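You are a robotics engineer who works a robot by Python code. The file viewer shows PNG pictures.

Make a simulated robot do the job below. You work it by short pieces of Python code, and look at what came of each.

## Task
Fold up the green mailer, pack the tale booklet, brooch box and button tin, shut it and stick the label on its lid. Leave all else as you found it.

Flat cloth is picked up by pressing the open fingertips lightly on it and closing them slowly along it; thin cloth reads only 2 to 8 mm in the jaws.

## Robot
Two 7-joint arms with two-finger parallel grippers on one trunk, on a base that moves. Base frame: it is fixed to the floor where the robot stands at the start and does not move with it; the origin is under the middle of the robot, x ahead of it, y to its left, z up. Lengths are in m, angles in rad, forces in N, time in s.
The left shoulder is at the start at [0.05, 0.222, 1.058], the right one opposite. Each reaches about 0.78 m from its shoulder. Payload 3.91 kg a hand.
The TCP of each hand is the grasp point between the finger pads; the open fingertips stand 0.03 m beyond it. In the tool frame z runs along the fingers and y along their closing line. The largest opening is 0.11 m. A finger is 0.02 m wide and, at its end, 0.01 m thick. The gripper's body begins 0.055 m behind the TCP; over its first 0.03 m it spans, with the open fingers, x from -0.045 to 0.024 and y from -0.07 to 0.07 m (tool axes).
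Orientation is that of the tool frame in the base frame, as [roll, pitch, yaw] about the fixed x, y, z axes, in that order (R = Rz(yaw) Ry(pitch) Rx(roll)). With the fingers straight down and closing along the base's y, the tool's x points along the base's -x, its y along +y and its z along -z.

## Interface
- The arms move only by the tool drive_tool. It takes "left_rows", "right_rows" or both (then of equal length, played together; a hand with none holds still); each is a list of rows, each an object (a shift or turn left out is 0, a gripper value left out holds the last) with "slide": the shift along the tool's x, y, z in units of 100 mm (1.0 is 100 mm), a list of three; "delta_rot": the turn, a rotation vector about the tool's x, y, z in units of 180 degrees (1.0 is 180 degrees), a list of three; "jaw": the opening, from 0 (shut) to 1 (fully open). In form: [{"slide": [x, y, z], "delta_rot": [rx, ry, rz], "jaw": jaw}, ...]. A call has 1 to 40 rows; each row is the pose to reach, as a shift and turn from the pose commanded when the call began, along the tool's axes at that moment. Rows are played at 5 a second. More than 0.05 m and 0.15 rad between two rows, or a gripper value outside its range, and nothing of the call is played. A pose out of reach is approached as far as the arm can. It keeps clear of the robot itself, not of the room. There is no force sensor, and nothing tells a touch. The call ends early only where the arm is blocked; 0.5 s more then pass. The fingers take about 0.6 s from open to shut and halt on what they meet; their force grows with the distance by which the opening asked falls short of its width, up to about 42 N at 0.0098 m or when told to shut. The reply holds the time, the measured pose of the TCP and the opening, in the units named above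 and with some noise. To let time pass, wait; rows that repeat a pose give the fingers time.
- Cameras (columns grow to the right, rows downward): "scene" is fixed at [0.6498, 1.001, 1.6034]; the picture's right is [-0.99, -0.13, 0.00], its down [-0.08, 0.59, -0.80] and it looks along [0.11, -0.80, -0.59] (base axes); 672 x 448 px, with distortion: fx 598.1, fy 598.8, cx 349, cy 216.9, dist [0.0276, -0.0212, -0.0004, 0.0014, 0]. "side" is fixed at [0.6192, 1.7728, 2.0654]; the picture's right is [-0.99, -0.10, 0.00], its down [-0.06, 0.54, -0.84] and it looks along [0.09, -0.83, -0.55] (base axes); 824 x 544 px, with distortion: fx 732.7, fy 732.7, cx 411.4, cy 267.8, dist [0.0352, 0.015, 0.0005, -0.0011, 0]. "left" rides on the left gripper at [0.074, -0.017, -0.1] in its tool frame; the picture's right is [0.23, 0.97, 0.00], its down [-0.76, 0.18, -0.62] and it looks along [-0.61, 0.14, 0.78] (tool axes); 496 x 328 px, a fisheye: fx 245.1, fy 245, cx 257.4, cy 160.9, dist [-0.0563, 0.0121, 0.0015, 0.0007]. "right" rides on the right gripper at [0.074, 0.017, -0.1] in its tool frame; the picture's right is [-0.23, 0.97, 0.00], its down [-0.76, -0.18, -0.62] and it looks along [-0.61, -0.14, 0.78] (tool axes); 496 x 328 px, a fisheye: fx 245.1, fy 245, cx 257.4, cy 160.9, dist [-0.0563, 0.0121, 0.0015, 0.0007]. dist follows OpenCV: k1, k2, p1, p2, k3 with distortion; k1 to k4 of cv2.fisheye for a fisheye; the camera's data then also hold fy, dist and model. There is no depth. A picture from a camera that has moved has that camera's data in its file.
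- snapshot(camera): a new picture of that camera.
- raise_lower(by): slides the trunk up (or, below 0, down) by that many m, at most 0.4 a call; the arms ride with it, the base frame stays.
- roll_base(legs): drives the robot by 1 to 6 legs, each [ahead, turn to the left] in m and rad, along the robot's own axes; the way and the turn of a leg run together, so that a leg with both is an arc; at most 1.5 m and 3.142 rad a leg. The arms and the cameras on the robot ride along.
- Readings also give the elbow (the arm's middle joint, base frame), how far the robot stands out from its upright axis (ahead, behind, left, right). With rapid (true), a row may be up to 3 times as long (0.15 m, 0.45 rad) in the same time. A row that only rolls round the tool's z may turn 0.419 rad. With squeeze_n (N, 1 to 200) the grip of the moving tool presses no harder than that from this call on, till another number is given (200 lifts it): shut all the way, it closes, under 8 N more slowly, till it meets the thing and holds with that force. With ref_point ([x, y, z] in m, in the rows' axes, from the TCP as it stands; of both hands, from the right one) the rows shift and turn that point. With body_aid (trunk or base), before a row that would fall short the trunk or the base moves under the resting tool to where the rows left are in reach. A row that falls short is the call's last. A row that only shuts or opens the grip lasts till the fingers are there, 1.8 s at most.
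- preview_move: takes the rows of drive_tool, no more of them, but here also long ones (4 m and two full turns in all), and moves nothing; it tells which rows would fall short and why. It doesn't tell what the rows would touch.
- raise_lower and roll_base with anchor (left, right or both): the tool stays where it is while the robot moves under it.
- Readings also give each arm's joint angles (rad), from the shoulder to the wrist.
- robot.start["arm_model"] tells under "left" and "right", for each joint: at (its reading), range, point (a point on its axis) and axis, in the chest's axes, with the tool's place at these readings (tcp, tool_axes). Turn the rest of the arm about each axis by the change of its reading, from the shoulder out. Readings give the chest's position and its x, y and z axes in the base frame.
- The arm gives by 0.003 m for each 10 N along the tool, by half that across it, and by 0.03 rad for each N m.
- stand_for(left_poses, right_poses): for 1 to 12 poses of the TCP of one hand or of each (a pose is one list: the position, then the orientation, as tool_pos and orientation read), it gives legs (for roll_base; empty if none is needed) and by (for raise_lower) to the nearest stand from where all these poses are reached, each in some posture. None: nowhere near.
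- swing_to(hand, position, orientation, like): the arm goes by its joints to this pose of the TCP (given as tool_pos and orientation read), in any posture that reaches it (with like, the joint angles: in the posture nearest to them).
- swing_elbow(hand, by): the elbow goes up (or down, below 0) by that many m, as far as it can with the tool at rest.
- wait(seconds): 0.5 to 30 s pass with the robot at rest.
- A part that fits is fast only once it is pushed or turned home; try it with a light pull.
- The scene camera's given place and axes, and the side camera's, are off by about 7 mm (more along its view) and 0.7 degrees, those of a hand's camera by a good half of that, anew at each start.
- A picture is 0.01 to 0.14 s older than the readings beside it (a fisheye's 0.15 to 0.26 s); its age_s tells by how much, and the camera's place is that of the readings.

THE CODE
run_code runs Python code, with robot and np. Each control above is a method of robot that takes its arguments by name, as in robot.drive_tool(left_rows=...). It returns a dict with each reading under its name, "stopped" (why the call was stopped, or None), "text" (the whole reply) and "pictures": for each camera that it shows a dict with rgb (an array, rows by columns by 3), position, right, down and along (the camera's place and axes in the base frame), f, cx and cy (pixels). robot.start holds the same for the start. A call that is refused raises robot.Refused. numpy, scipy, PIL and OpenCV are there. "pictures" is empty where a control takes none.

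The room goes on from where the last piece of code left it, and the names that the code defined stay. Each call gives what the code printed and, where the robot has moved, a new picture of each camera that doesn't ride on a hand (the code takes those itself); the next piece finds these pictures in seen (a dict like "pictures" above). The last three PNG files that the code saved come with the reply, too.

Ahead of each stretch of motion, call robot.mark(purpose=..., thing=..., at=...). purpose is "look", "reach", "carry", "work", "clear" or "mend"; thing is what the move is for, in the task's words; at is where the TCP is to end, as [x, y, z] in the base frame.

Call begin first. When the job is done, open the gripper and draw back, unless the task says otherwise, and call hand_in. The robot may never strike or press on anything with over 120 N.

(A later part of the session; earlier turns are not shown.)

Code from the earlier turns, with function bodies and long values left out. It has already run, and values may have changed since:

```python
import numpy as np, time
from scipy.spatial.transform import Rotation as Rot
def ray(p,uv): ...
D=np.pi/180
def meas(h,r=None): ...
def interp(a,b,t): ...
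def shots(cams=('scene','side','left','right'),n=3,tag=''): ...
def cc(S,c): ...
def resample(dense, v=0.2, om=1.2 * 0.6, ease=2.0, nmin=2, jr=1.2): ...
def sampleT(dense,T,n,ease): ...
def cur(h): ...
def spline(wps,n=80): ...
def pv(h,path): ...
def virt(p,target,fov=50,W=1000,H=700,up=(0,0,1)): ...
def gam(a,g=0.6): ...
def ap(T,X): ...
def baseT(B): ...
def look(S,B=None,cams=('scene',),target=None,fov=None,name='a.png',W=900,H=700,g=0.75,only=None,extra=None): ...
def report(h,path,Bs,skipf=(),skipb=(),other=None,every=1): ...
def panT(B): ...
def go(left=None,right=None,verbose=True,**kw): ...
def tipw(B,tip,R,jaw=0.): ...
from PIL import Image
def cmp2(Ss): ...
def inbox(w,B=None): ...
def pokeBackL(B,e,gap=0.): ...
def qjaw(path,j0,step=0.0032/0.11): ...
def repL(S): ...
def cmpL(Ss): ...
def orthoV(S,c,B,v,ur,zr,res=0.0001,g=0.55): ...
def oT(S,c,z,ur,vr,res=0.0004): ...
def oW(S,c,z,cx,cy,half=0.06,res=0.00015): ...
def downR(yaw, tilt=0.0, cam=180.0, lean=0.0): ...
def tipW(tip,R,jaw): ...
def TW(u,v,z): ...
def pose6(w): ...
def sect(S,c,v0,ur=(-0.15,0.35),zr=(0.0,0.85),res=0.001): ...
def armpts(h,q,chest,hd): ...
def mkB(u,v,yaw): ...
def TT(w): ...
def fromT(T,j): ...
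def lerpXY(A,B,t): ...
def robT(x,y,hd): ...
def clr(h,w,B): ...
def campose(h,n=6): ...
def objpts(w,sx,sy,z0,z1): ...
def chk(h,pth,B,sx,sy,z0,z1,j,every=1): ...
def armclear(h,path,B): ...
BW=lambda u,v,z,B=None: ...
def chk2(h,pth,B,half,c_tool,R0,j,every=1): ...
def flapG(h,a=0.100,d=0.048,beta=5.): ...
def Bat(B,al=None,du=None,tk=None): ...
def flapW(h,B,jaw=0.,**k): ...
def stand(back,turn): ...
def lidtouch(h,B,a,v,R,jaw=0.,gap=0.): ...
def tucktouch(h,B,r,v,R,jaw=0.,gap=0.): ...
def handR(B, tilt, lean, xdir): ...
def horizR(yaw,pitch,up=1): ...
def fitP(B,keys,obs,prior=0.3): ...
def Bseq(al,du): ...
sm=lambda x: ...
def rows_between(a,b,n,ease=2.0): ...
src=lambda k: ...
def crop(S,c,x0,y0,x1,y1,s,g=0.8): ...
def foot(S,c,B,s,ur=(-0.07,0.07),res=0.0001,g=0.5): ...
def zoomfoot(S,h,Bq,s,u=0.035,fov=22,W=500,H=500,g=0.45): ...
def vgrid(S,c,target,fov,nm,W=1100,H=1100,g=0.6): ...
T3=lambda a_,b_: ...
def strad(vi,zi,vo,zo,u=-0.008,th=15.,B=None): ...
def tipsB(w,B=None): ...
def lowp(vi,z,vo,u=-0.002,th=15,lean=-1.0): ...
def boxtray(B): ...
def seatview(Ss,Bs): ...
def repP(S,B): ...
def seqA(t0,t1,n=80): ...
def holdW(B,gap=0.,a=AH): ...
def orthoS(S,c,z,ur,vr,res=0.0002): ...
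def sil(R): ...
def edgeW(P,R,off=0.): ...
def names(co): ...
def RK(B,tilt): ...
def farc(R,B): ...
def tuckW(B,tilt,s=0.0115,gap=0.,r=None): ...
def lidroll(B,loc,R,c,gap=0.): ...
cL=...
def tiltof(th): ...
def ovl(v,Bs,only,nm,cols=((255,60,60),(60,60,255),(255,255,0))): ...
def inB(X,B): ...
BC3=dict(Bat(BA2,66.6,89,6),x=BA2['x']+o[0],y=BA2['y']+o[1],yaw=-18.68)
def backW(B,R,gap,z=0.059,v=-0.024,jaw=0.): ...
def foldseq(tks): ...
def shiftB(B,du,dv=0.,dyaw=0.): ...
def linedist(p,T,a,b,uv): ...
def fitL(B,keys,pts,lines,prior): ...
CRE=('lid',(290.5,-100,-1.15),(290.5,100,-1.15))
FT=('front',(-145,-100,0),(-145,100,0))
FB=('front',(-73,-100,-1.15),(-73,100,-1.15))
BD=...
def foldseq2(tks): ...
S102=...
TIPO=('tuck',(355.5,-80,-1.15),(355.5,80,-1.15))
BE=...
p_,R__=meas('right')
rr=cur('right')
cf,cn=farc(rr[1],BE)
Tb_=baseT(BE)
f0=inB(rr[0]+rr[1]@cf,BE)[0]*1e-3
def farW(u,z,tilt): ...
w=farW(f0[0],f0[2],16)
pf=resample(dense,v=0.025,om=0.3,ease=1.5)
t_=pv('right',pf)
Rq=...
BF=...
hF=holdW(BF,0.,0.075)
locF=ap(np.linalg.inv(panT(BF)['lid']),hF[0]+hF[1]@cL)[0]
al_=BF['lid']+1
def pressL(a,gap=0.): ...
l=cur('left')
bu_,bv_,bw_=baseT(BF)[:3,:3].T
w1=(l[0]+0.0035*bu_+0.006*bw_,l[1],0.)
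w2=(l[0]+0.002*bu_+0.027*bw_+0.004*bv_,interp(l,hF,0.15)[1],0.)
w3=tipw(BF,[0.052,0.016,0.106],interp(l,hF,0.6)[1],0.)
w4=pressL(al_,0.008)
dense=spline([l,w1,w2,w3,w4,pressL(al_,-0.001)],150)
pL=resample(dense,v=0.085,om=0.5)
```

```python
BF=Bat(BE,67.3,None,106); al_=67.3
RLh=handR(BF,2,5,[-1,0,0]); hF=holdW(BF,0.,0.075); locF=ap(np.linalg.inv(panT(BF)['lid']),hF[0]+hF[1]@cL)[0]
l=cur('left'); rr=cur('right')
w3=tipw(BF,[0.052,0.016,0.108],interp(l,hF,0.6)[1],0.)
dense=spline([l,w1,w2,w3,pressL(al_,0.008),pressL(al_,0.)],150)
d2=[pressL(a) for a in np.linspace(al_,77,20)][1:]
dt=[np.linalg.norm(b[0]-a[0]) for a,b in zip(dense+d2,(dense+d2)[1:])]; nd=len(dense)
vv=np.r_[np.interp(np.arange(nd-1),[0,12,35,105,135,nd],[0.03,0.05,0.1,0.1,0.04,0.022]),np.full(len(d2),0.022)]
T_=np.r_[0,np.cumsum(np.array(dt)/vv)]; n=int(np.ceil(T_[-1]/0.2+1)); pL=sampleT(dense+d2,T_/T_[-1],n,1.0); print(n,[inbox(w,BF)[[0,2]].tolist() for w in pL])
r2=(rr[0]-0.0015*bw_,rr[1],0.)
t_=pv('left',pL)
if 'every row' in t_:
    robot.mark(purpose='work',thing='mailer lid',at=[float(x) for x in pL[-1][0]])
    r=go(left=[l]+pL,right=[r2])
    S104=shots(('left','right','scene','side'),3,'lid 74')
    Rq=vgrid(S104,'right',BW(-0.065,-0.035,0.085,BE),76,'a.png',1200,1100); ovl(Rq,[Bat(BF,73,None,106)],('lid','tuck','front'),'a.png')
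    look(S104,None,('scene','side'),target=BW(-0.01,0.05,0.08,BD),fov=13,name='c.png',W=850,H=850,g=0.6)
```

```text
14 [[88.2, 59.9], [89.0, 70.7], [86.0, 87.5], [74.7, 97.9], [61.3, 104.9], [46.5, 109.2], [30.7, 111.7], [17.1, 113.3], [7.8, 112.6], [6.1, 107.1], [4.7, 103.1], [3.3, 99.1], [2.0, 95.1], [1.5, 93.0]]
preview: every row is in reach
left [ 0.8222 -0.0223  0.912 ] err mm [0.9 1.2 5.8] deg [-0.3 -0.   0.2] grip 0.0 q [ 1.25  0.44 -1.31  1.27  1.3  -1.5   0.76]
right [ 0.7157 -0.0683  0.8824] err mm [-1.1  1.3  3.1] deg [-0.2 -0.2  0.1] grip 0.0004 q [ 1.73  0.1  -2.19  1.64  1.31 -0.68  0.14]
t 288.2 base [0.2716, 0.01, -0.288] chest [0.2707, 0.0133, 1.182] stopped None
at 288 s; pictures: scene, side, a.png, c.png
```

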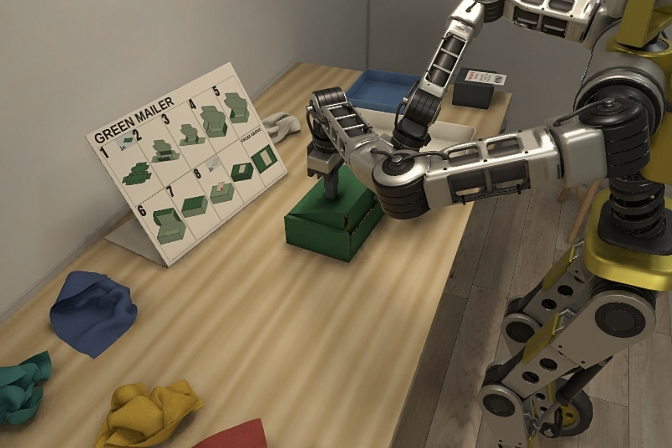

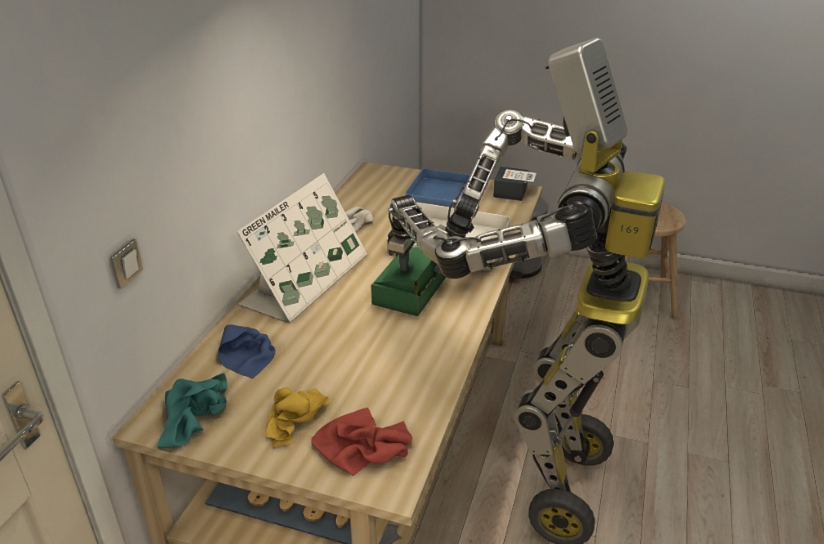

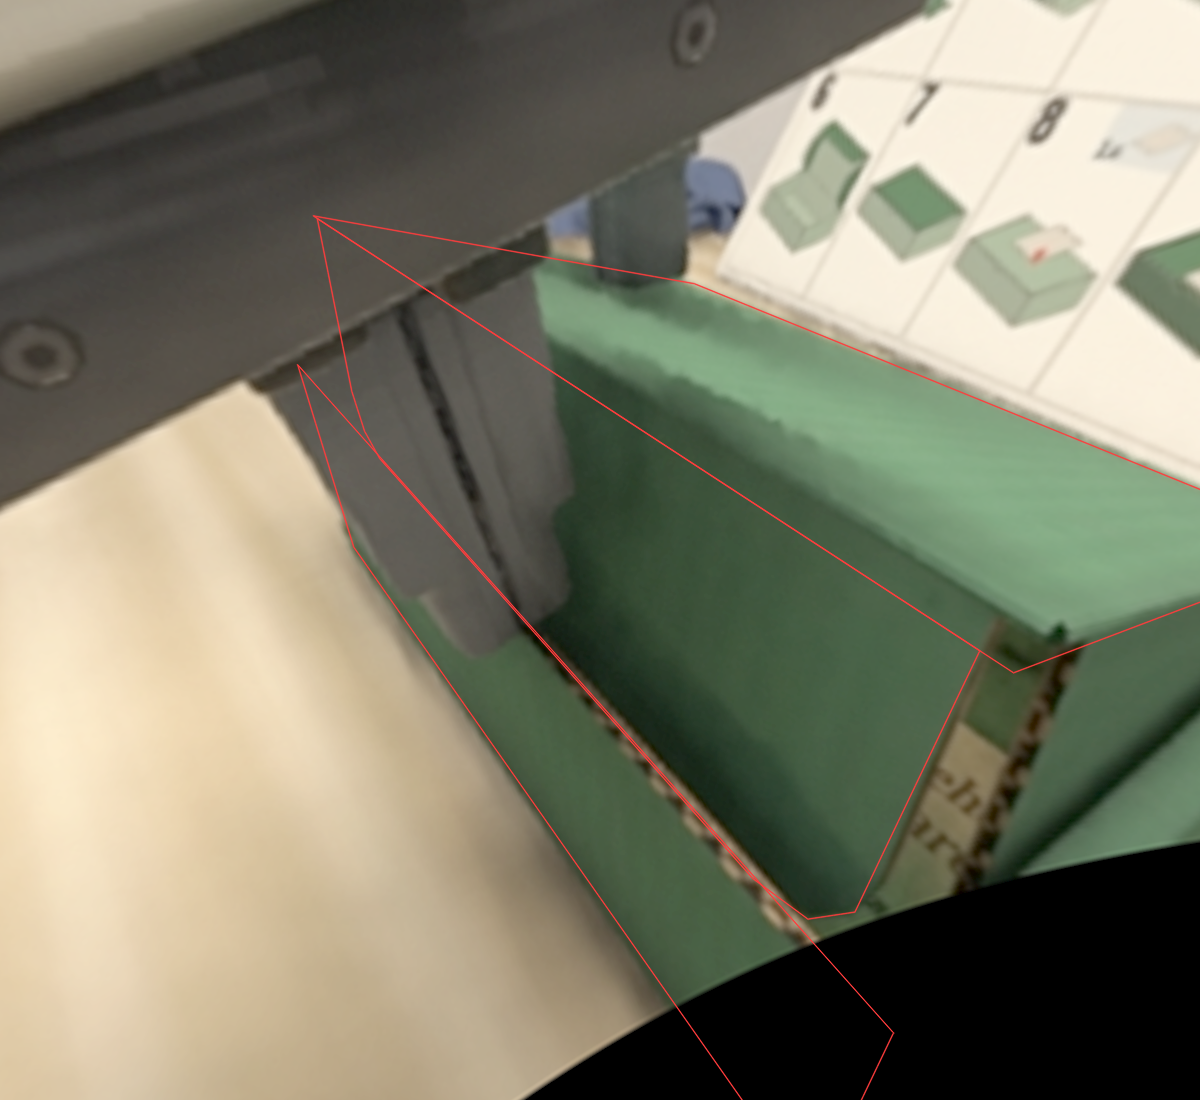

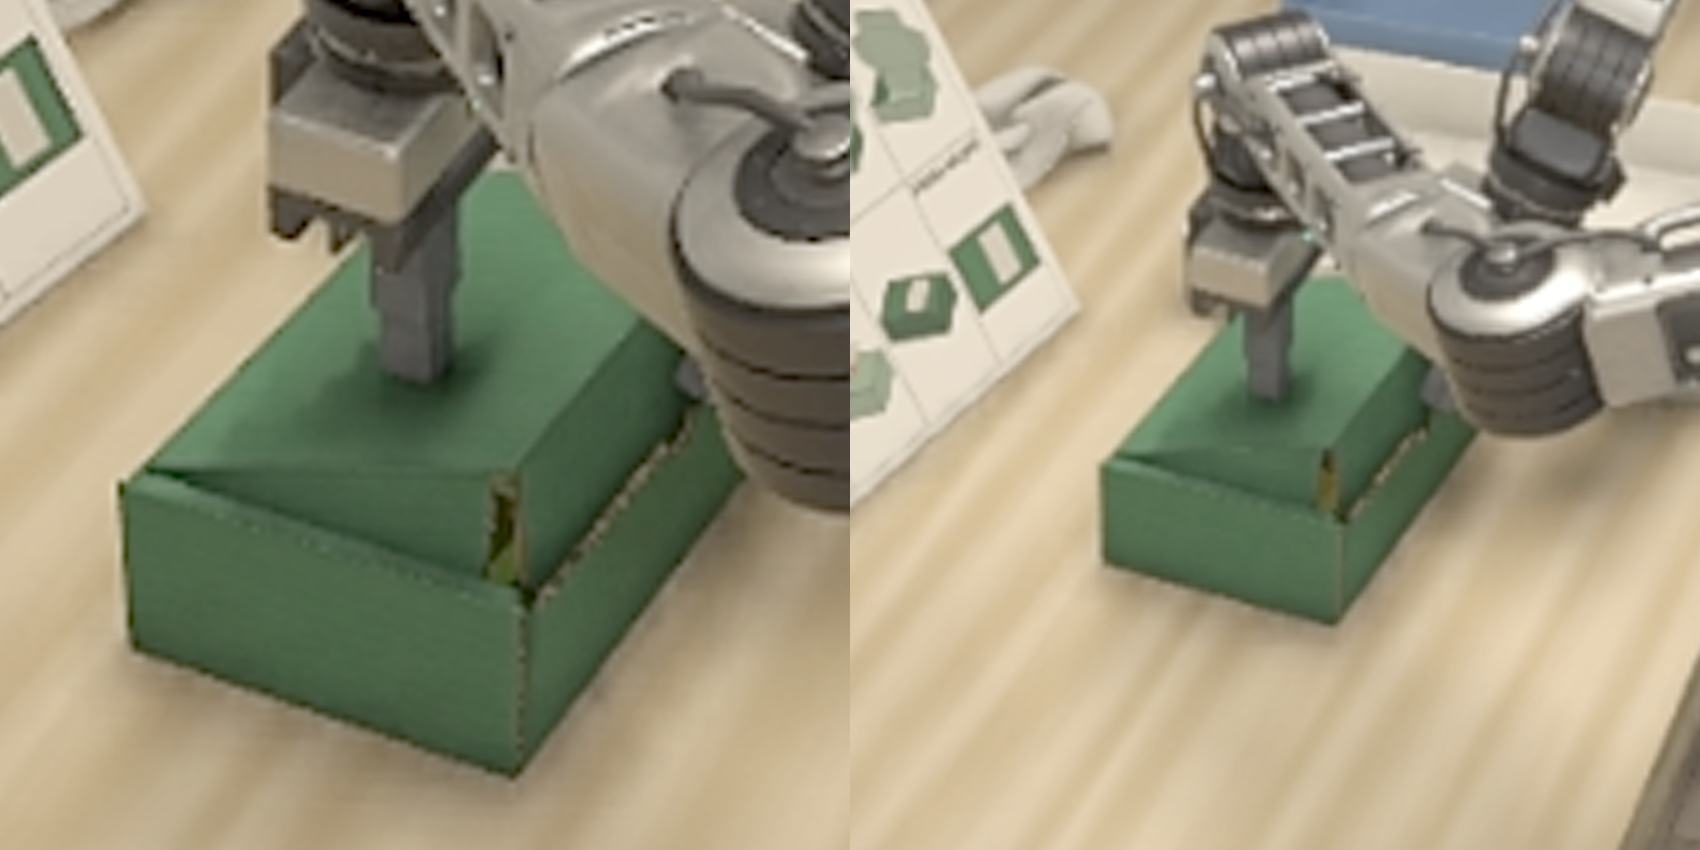

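```python
rr=cur('right')
a1=(rr[0]+0.0055*bw_-0.0015*bu_,rr[1],0.); a2=(rr[0]+0.010*bw_-0.012*bu_,rr[1],0.); a3=(rr[0]+0.030*bw_-0.036*bu_-0.006*bv_,rr[1],0.)
pR=resample(spline([rr,a1,a2,a3],80),v=0.05,ease=2.0); print(len(pR),[inbox(w,BF)[[0,2]].tolist() for w in pR])
pL=[cur('left')]*3+resample([pressL(a) for a in np.linspace(77,93,40)],v=0.02,ease=1.5); print(len(pL))
robot.mark(purpose='work',thing='mailer lid',at=[float(x) for x in pL[-1][0]])
r=go(left=pL,right=pR)
S105=shots(('left','right','scene','side'),4,'lid pressed')
Rq=vgrid(S105,'right',BW(-0.05,-0.025,0.07,BE),80,'a.png',1200,1100)
Lq=vgrid(S105,'left',BW(0.0,0.02,0.07,BE),105,'b.png',1200,1100)
look(S105,None,('scene','side'),target=BW(-0.01,0.05,0.06,BD),fov=13,name='c.png',W=850,H=850,g=0.6)
print(inB(meas('left')[0]+meas('left')[1]@cL,BF))
```

```text
7 [[-76.5, 70.8], [-81.2, 75.8], [-90.2, 79.5], [-98.0, 85.3], [-105.2, 91.7], [-110.4, 96.7], [-112.1, 98.3]]
11
left [ 0.8193 -0.0222  0.8854] err mm [0.3 0.5 2.4] deg [-0.3  0.1  0.2] grip 0.0 q [ 1.2   0.44 -1.32  1.26  1.27 -1.46  0.75]
right [ 0.6808 -0.0628  0.9093] err mm [0.1 1.5 0. ] deg [-0.2 -0.2  0.2] grip 0.0008 q [ 1.82  0.13 -2.17  1.82  1.25 -0.73  0.28]
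t 290.9 base [0.2716, 0.01, -0.288] chest [0.27, 0.0113, 1.1835] stopped None
[[-10.8  55.3  70.9]]
at 291 s; pictures: scene, side, a.png, b.png, c.png
```

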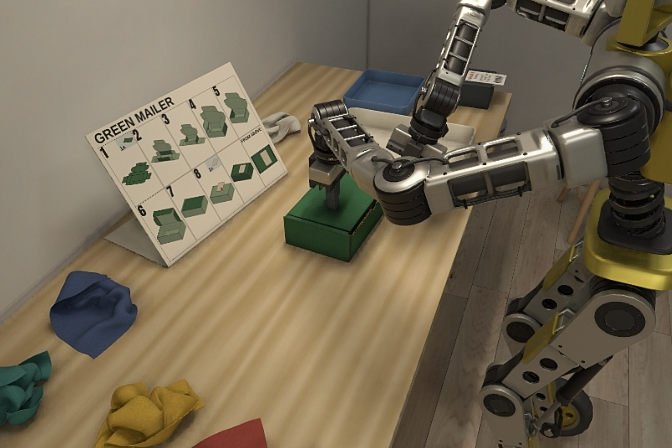

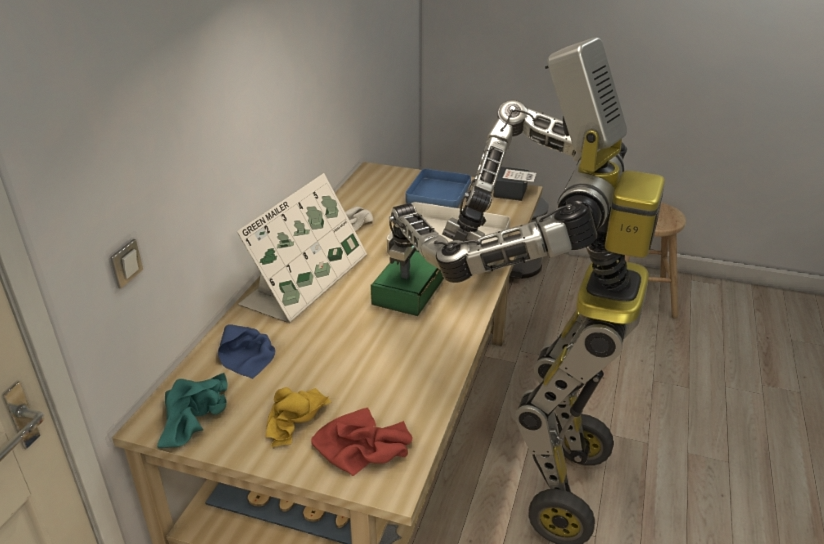

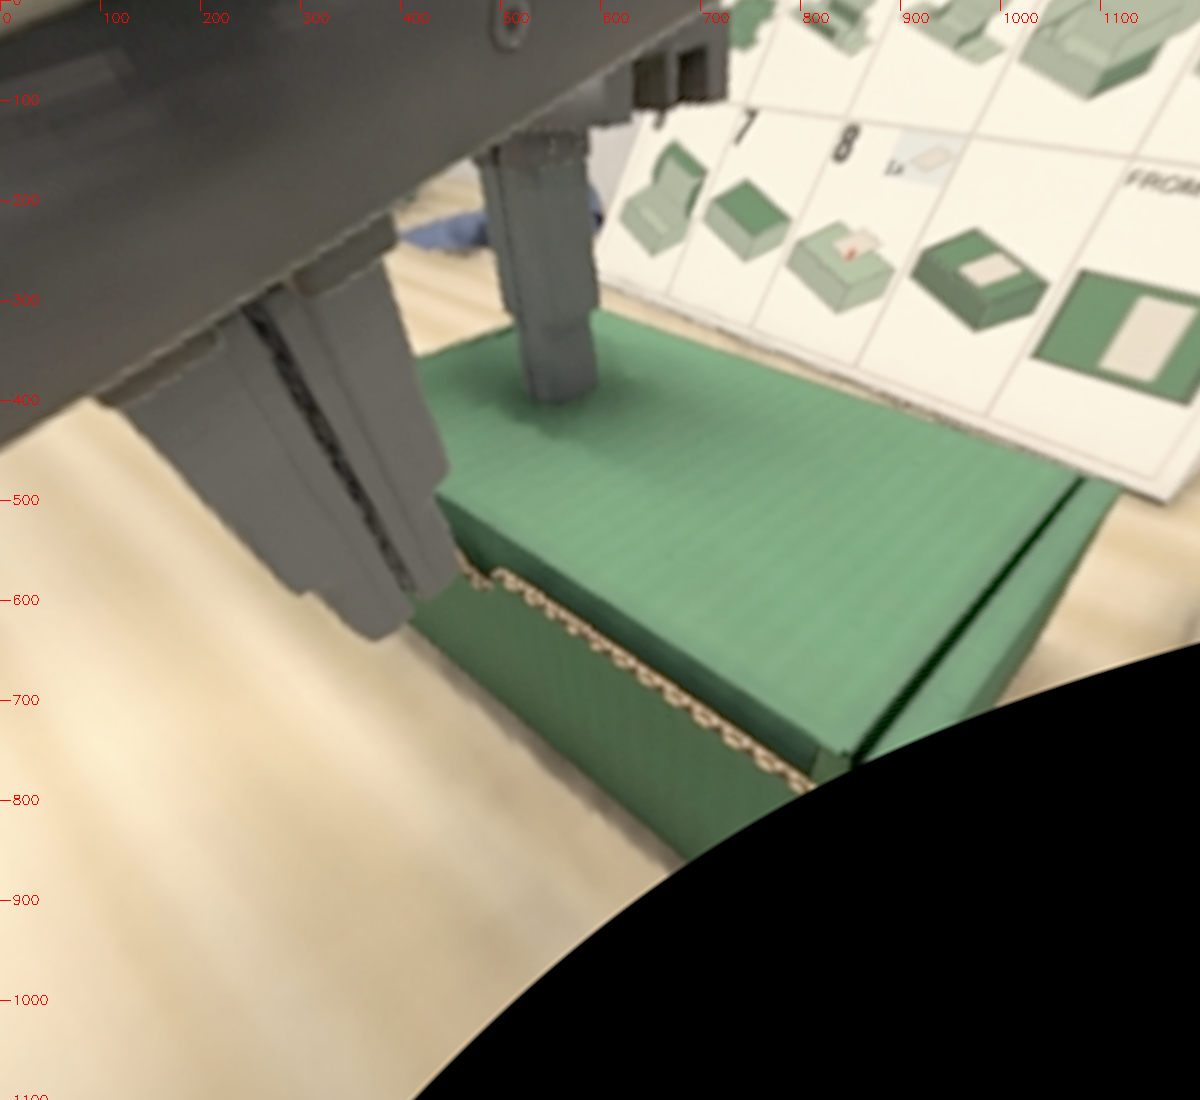

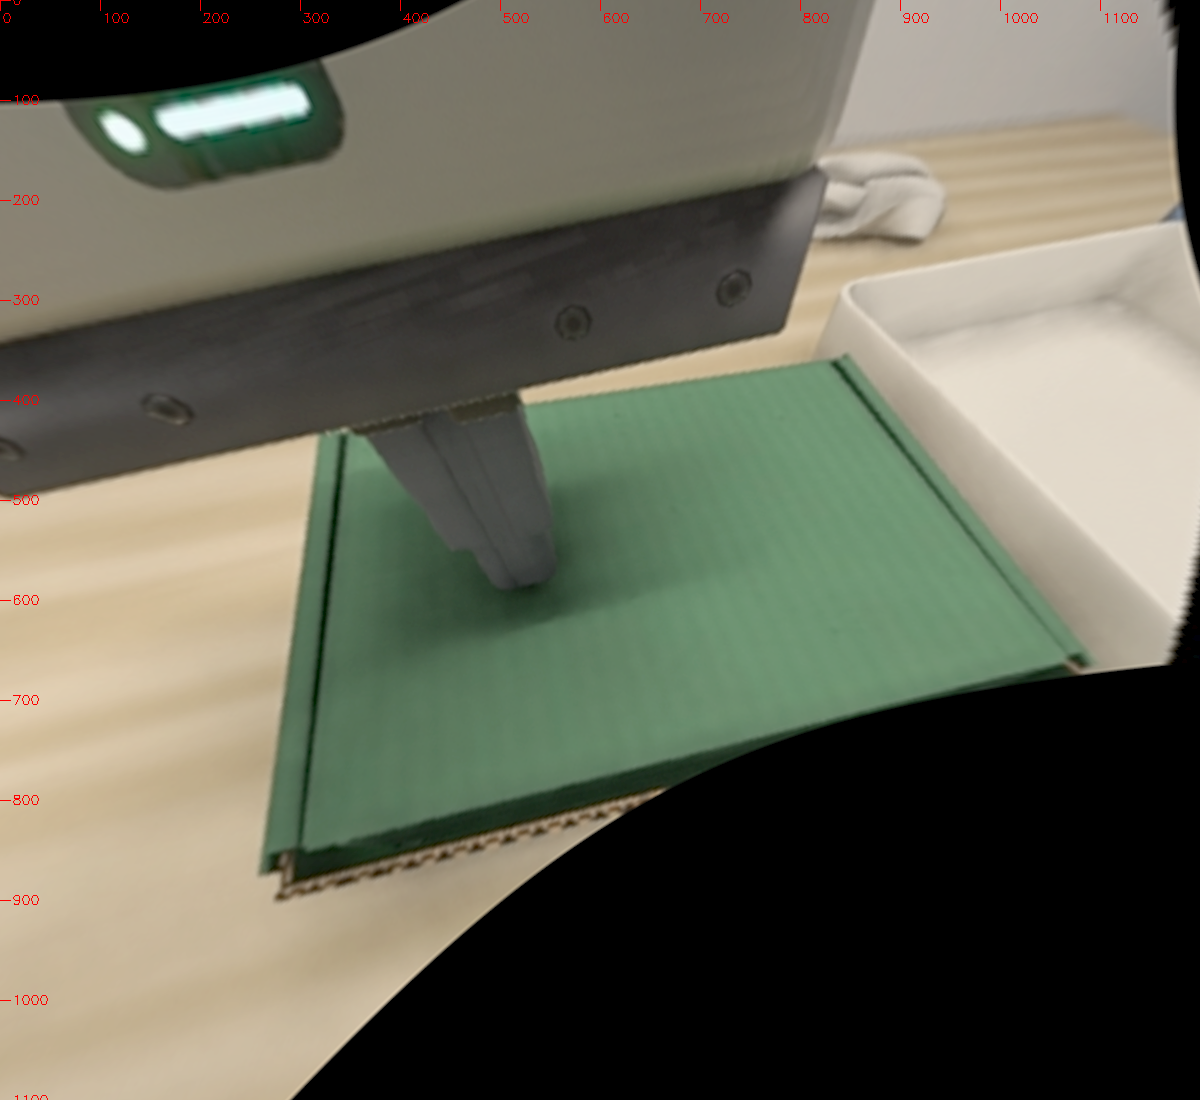

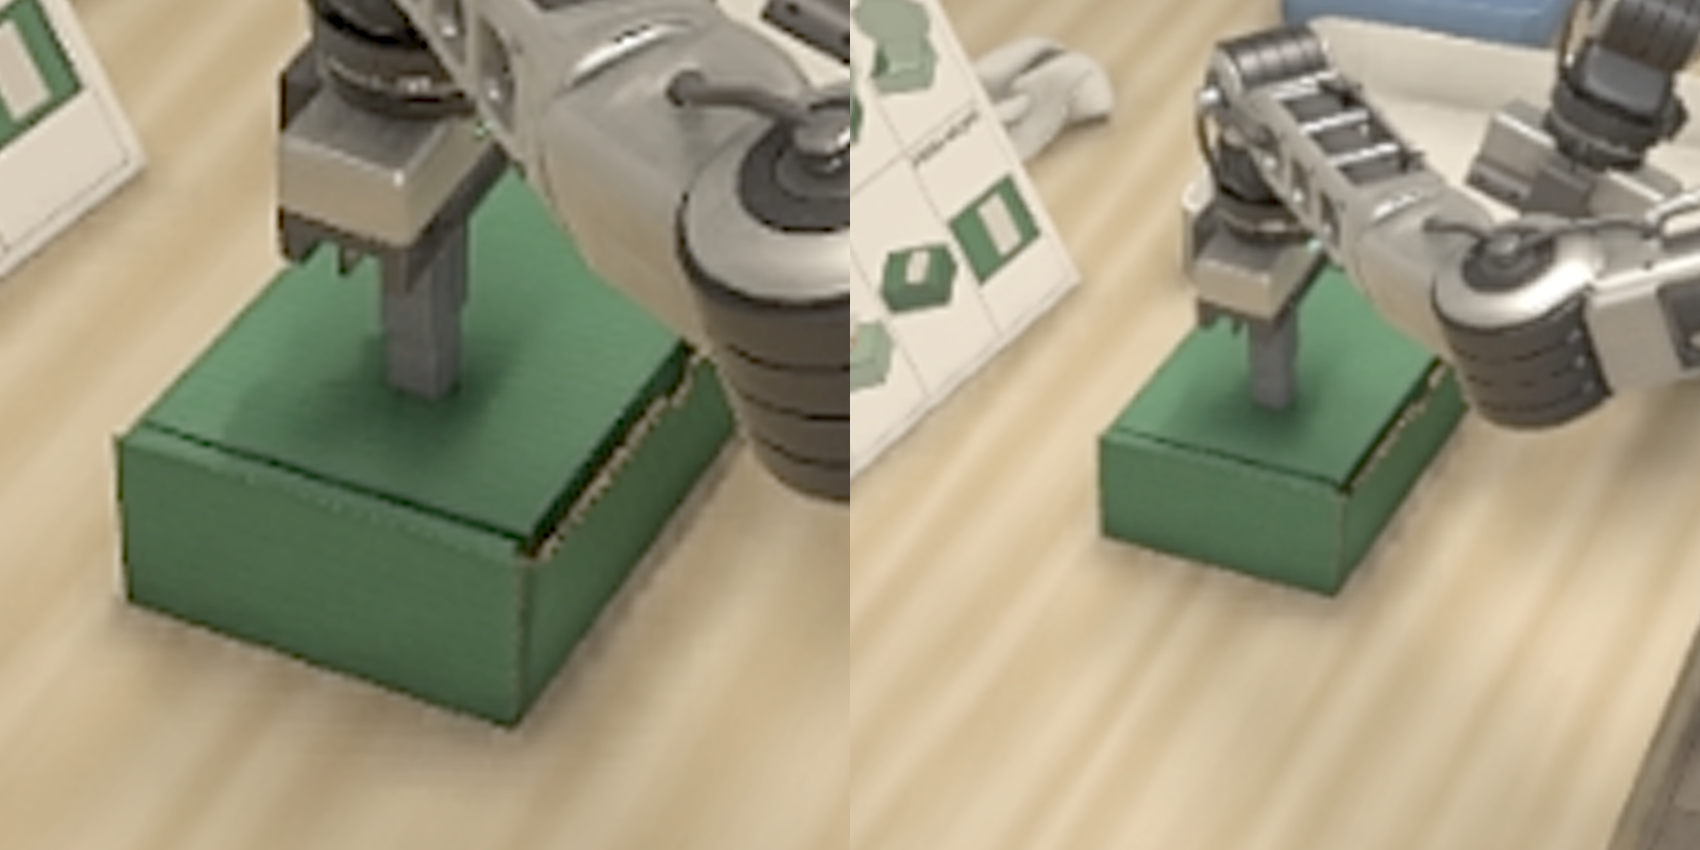

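```python
robot.mark(purpose='work',thing='mailer lid',at=[float(x) for x in pressL(96)[0]])
r=go(left=[pressL(94.5),pressL(96)])
print(inB(meas('left')[0]+meas('left')[1]@cL,BF))
S106=shots(('left','right'),3,'lid home')
l=cur('left'); up=(l[0]+[0,0,0.022],l[1],0.)
robot.mark(purpose='clear',thing='mailer lid',at=[float(x) for x in up[0]])
r=go(left=resample(spline([l,up]),v=0.04,ease=1.5))
S107=shots(('left','right','scene','side'),4,'lid free')
a_=virt(cc(S106,'right'),BW(-0.05,-0.06,0.07,BE),60,850,850,(0,0,1)); b_=virt(cc(S107,'right'),BW(-0.05,-0.06,0.07,BE),60,850,850,(0,0,1))
Image.fromarray(np.hstack([gam(a_['rgb'],0.6),gam(b_['rgb'],0.6)])).save('a.png')
Lq=vgrid(S107,'left',BW(0.0,0.0,0.07,BE),105,'b.png',1300,1000)
look(S107,None,('scene','side'),target=BW(-0.01,0.05,0.06,BD),fov=13,name='c.png',W=850,H=850,g=0.6)
```

```text
left [ 0.8178 -0.0213  0.8856] err mm [-1.4  1.5  7. ] deg [-0.3  0.2  0.1] grip 0.0 q [ 1.2   0.44 -1.32  1.25  1.27 -1.46  0.75]
right [ 0.6803 -0.0627  0.9096] err mm [-0.4  1.6  0.3] deg [-0.2 -0.2  0.2] grip 0.0008 q [ 1.82  0.13 -2.17  1.82  1.25 -0.73  0.28]
t 291.7 base [0.2716, 0.01, -0.288] chest [0.27, 0.0118, 1.1831] stopped None
[[-12.6  55.7  71.2]]
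left [ 0.8189 -0.0231  0.9017] err mm [-0.3 -0.3  1.1] deg [-0.4  0.2  0.1] grip 0.0 q [ 1.22  0.44 -1.3   1.28  1.28 -1.49  0.76]
right [ 0.6811 -0.0629  0.9093] err mm [0.4 1.4 0. ] deg [-0.2 -0.2  0.1] grip 0.0008 q [ 1.82  0.13 -2.17  1.82  1.25 -0.73  0.28]
t 293.2 base [0.2716, 0.01, -0.288] chest [0.2706, 0.0123, 1.1835] stopped None
at 293 s; pictures: scene, side, a.png, b.png, c.png
```

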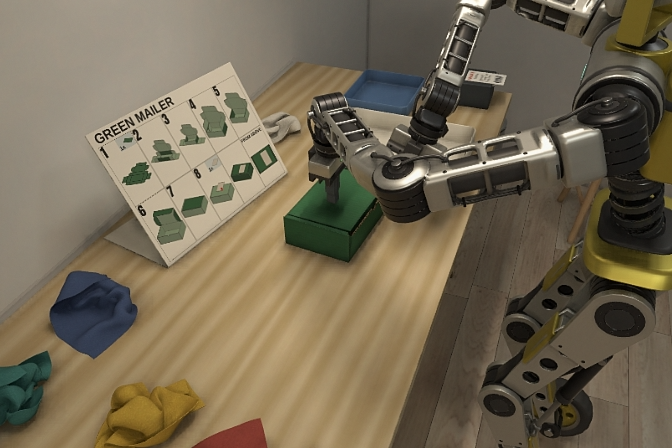

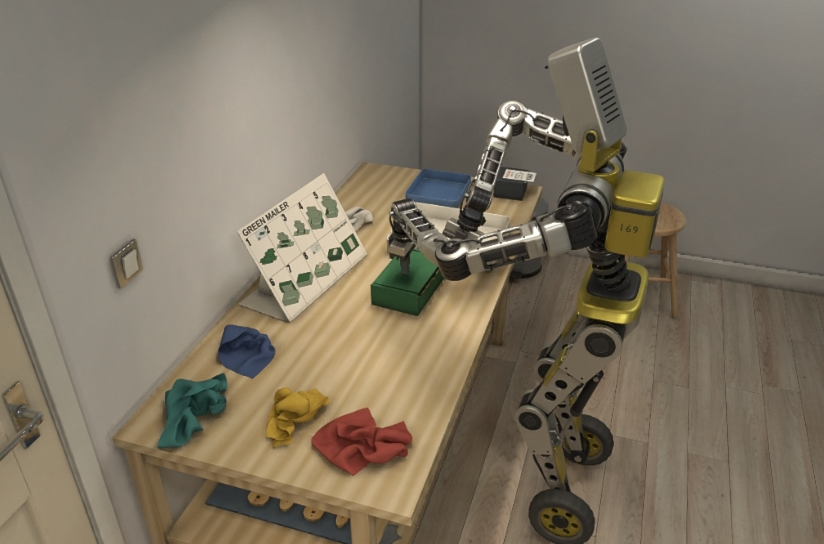

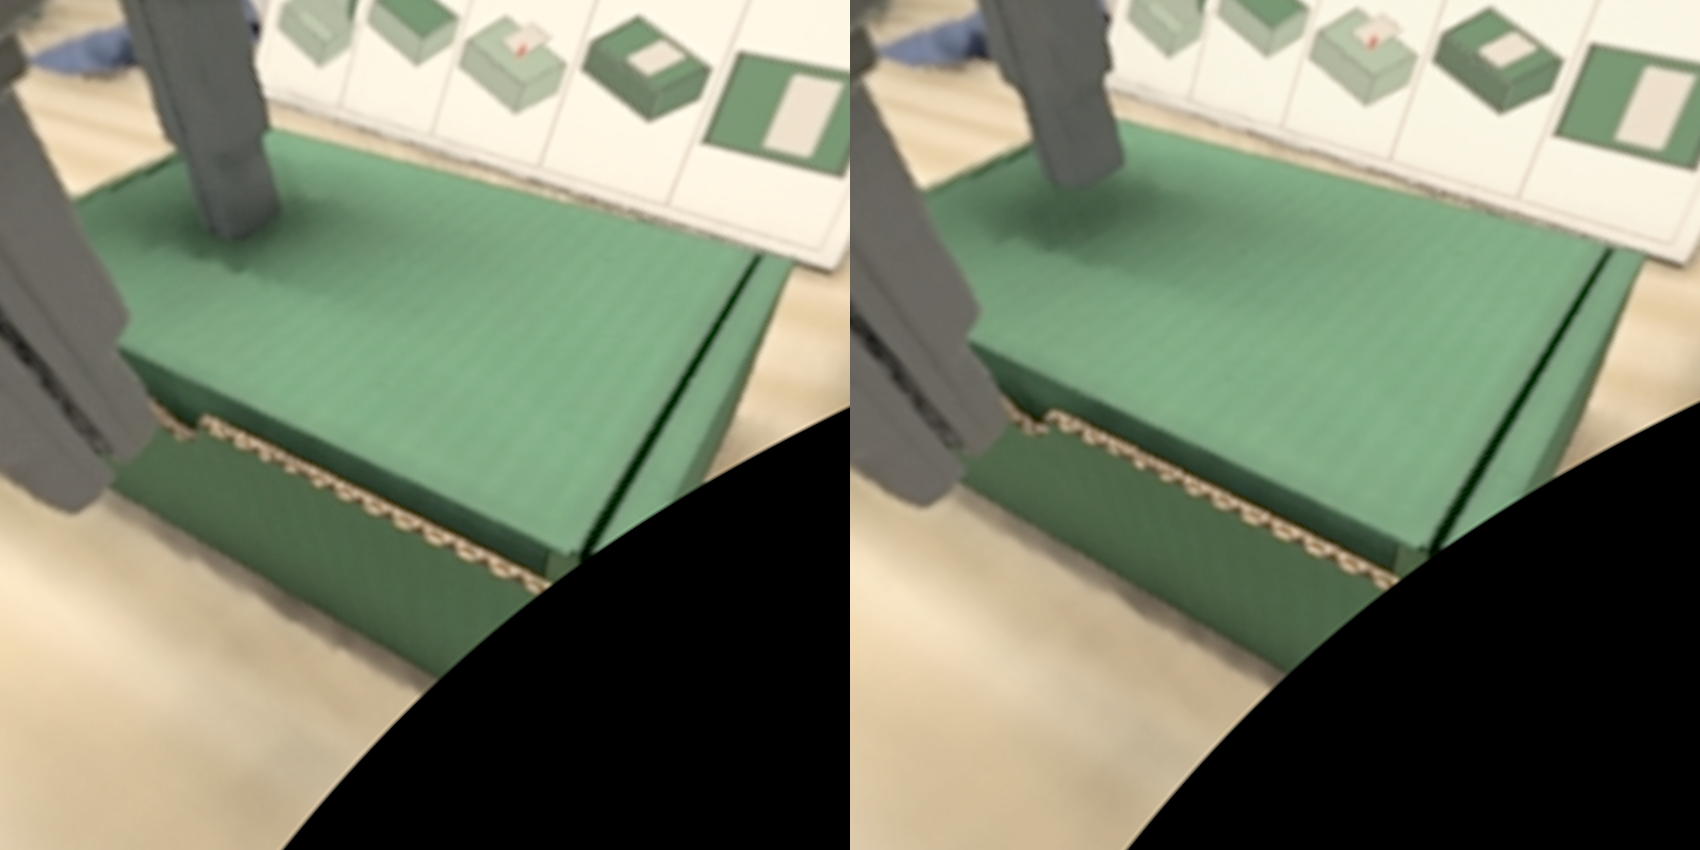

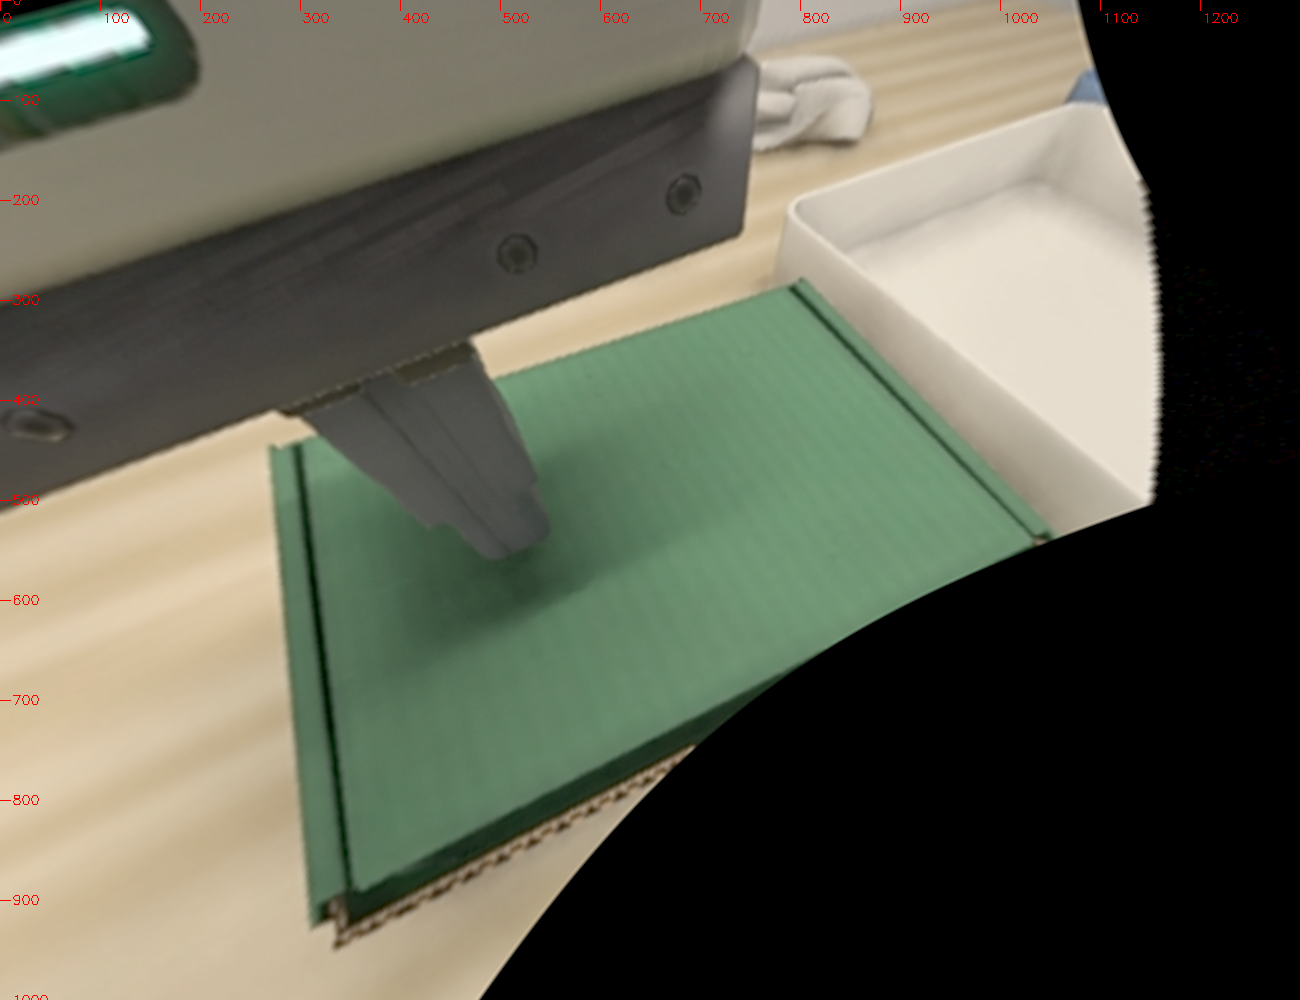

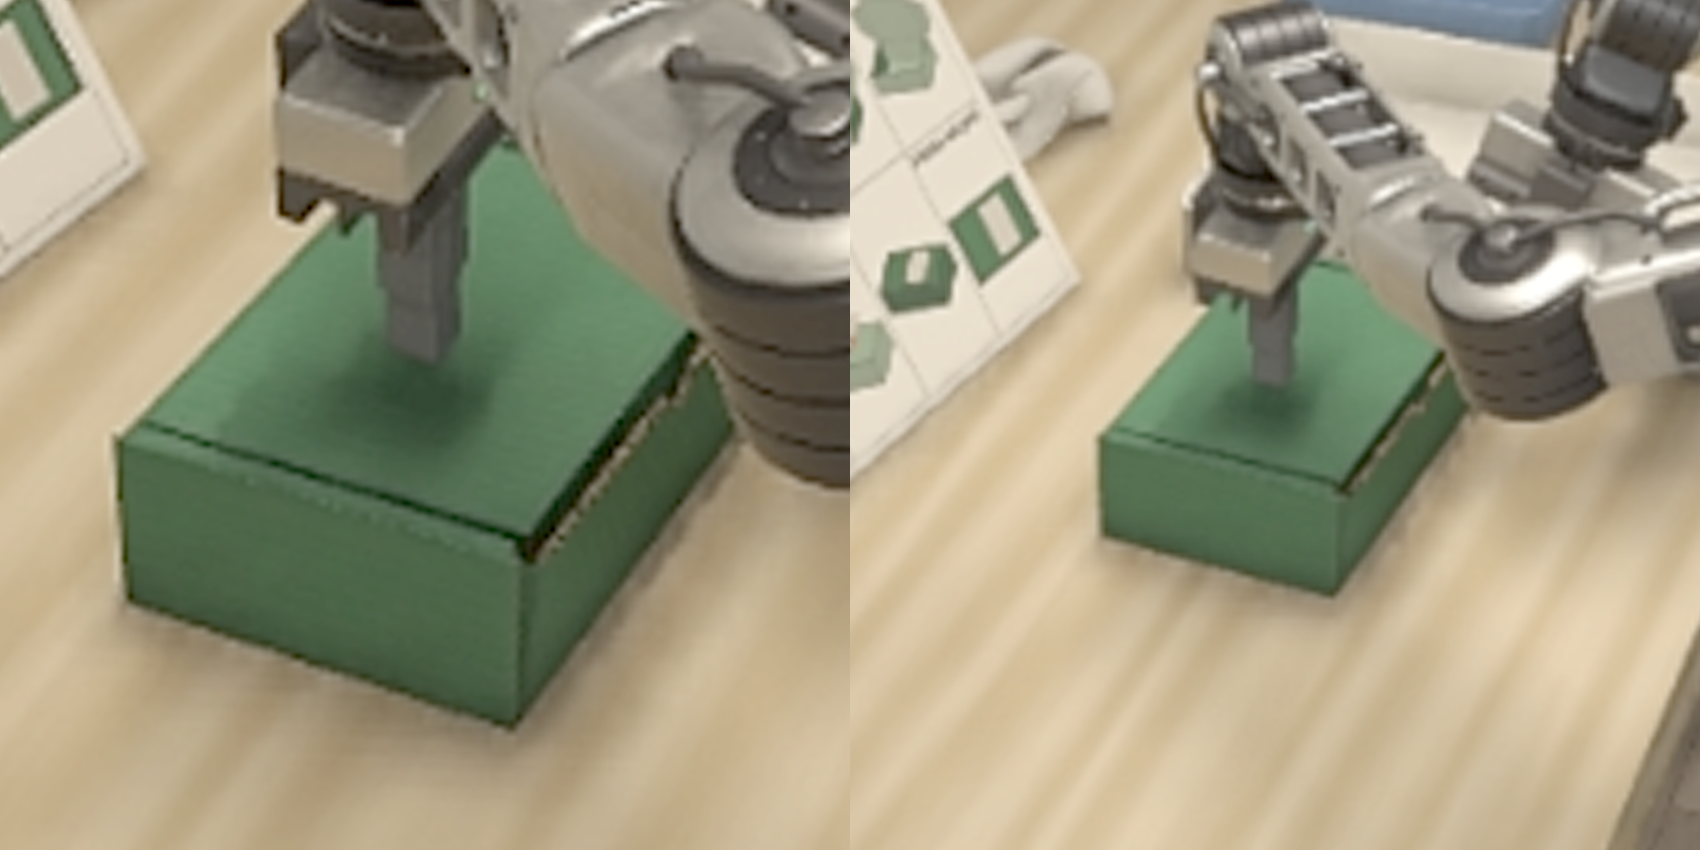

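```python
S108=shots(('right','scene','side'),10,'card and label')
p=cc(S108,'right'); Rq0=virt(cc(S105,'right'),BW(-0.05,-0.025,0.07,BE),80,1200,1100,(0,0,1))
tg=p['position']+ray(Rq0,np.array([[1060.,290.]]))[0]*0.4
v=vgrid(S108,'right',tg,26,'a.png',1300,900,g=1.0)
sc=cc(S108,'scene'); tg=sc['position']+ray(sc,np.array([[240.,178.]]))[0]*1.3
vs=vgrid(S108,'scene',tg,10,'b.png',1300,1000,g=0.8)
look(S108,None,('scene','side'),target=TW(0.08,-0.735,0.06),fov=7,name='c.png',W=850,H=700,g=0.8)
```

```text
at 293 s; pictures: a.png, b.png, c.png
```

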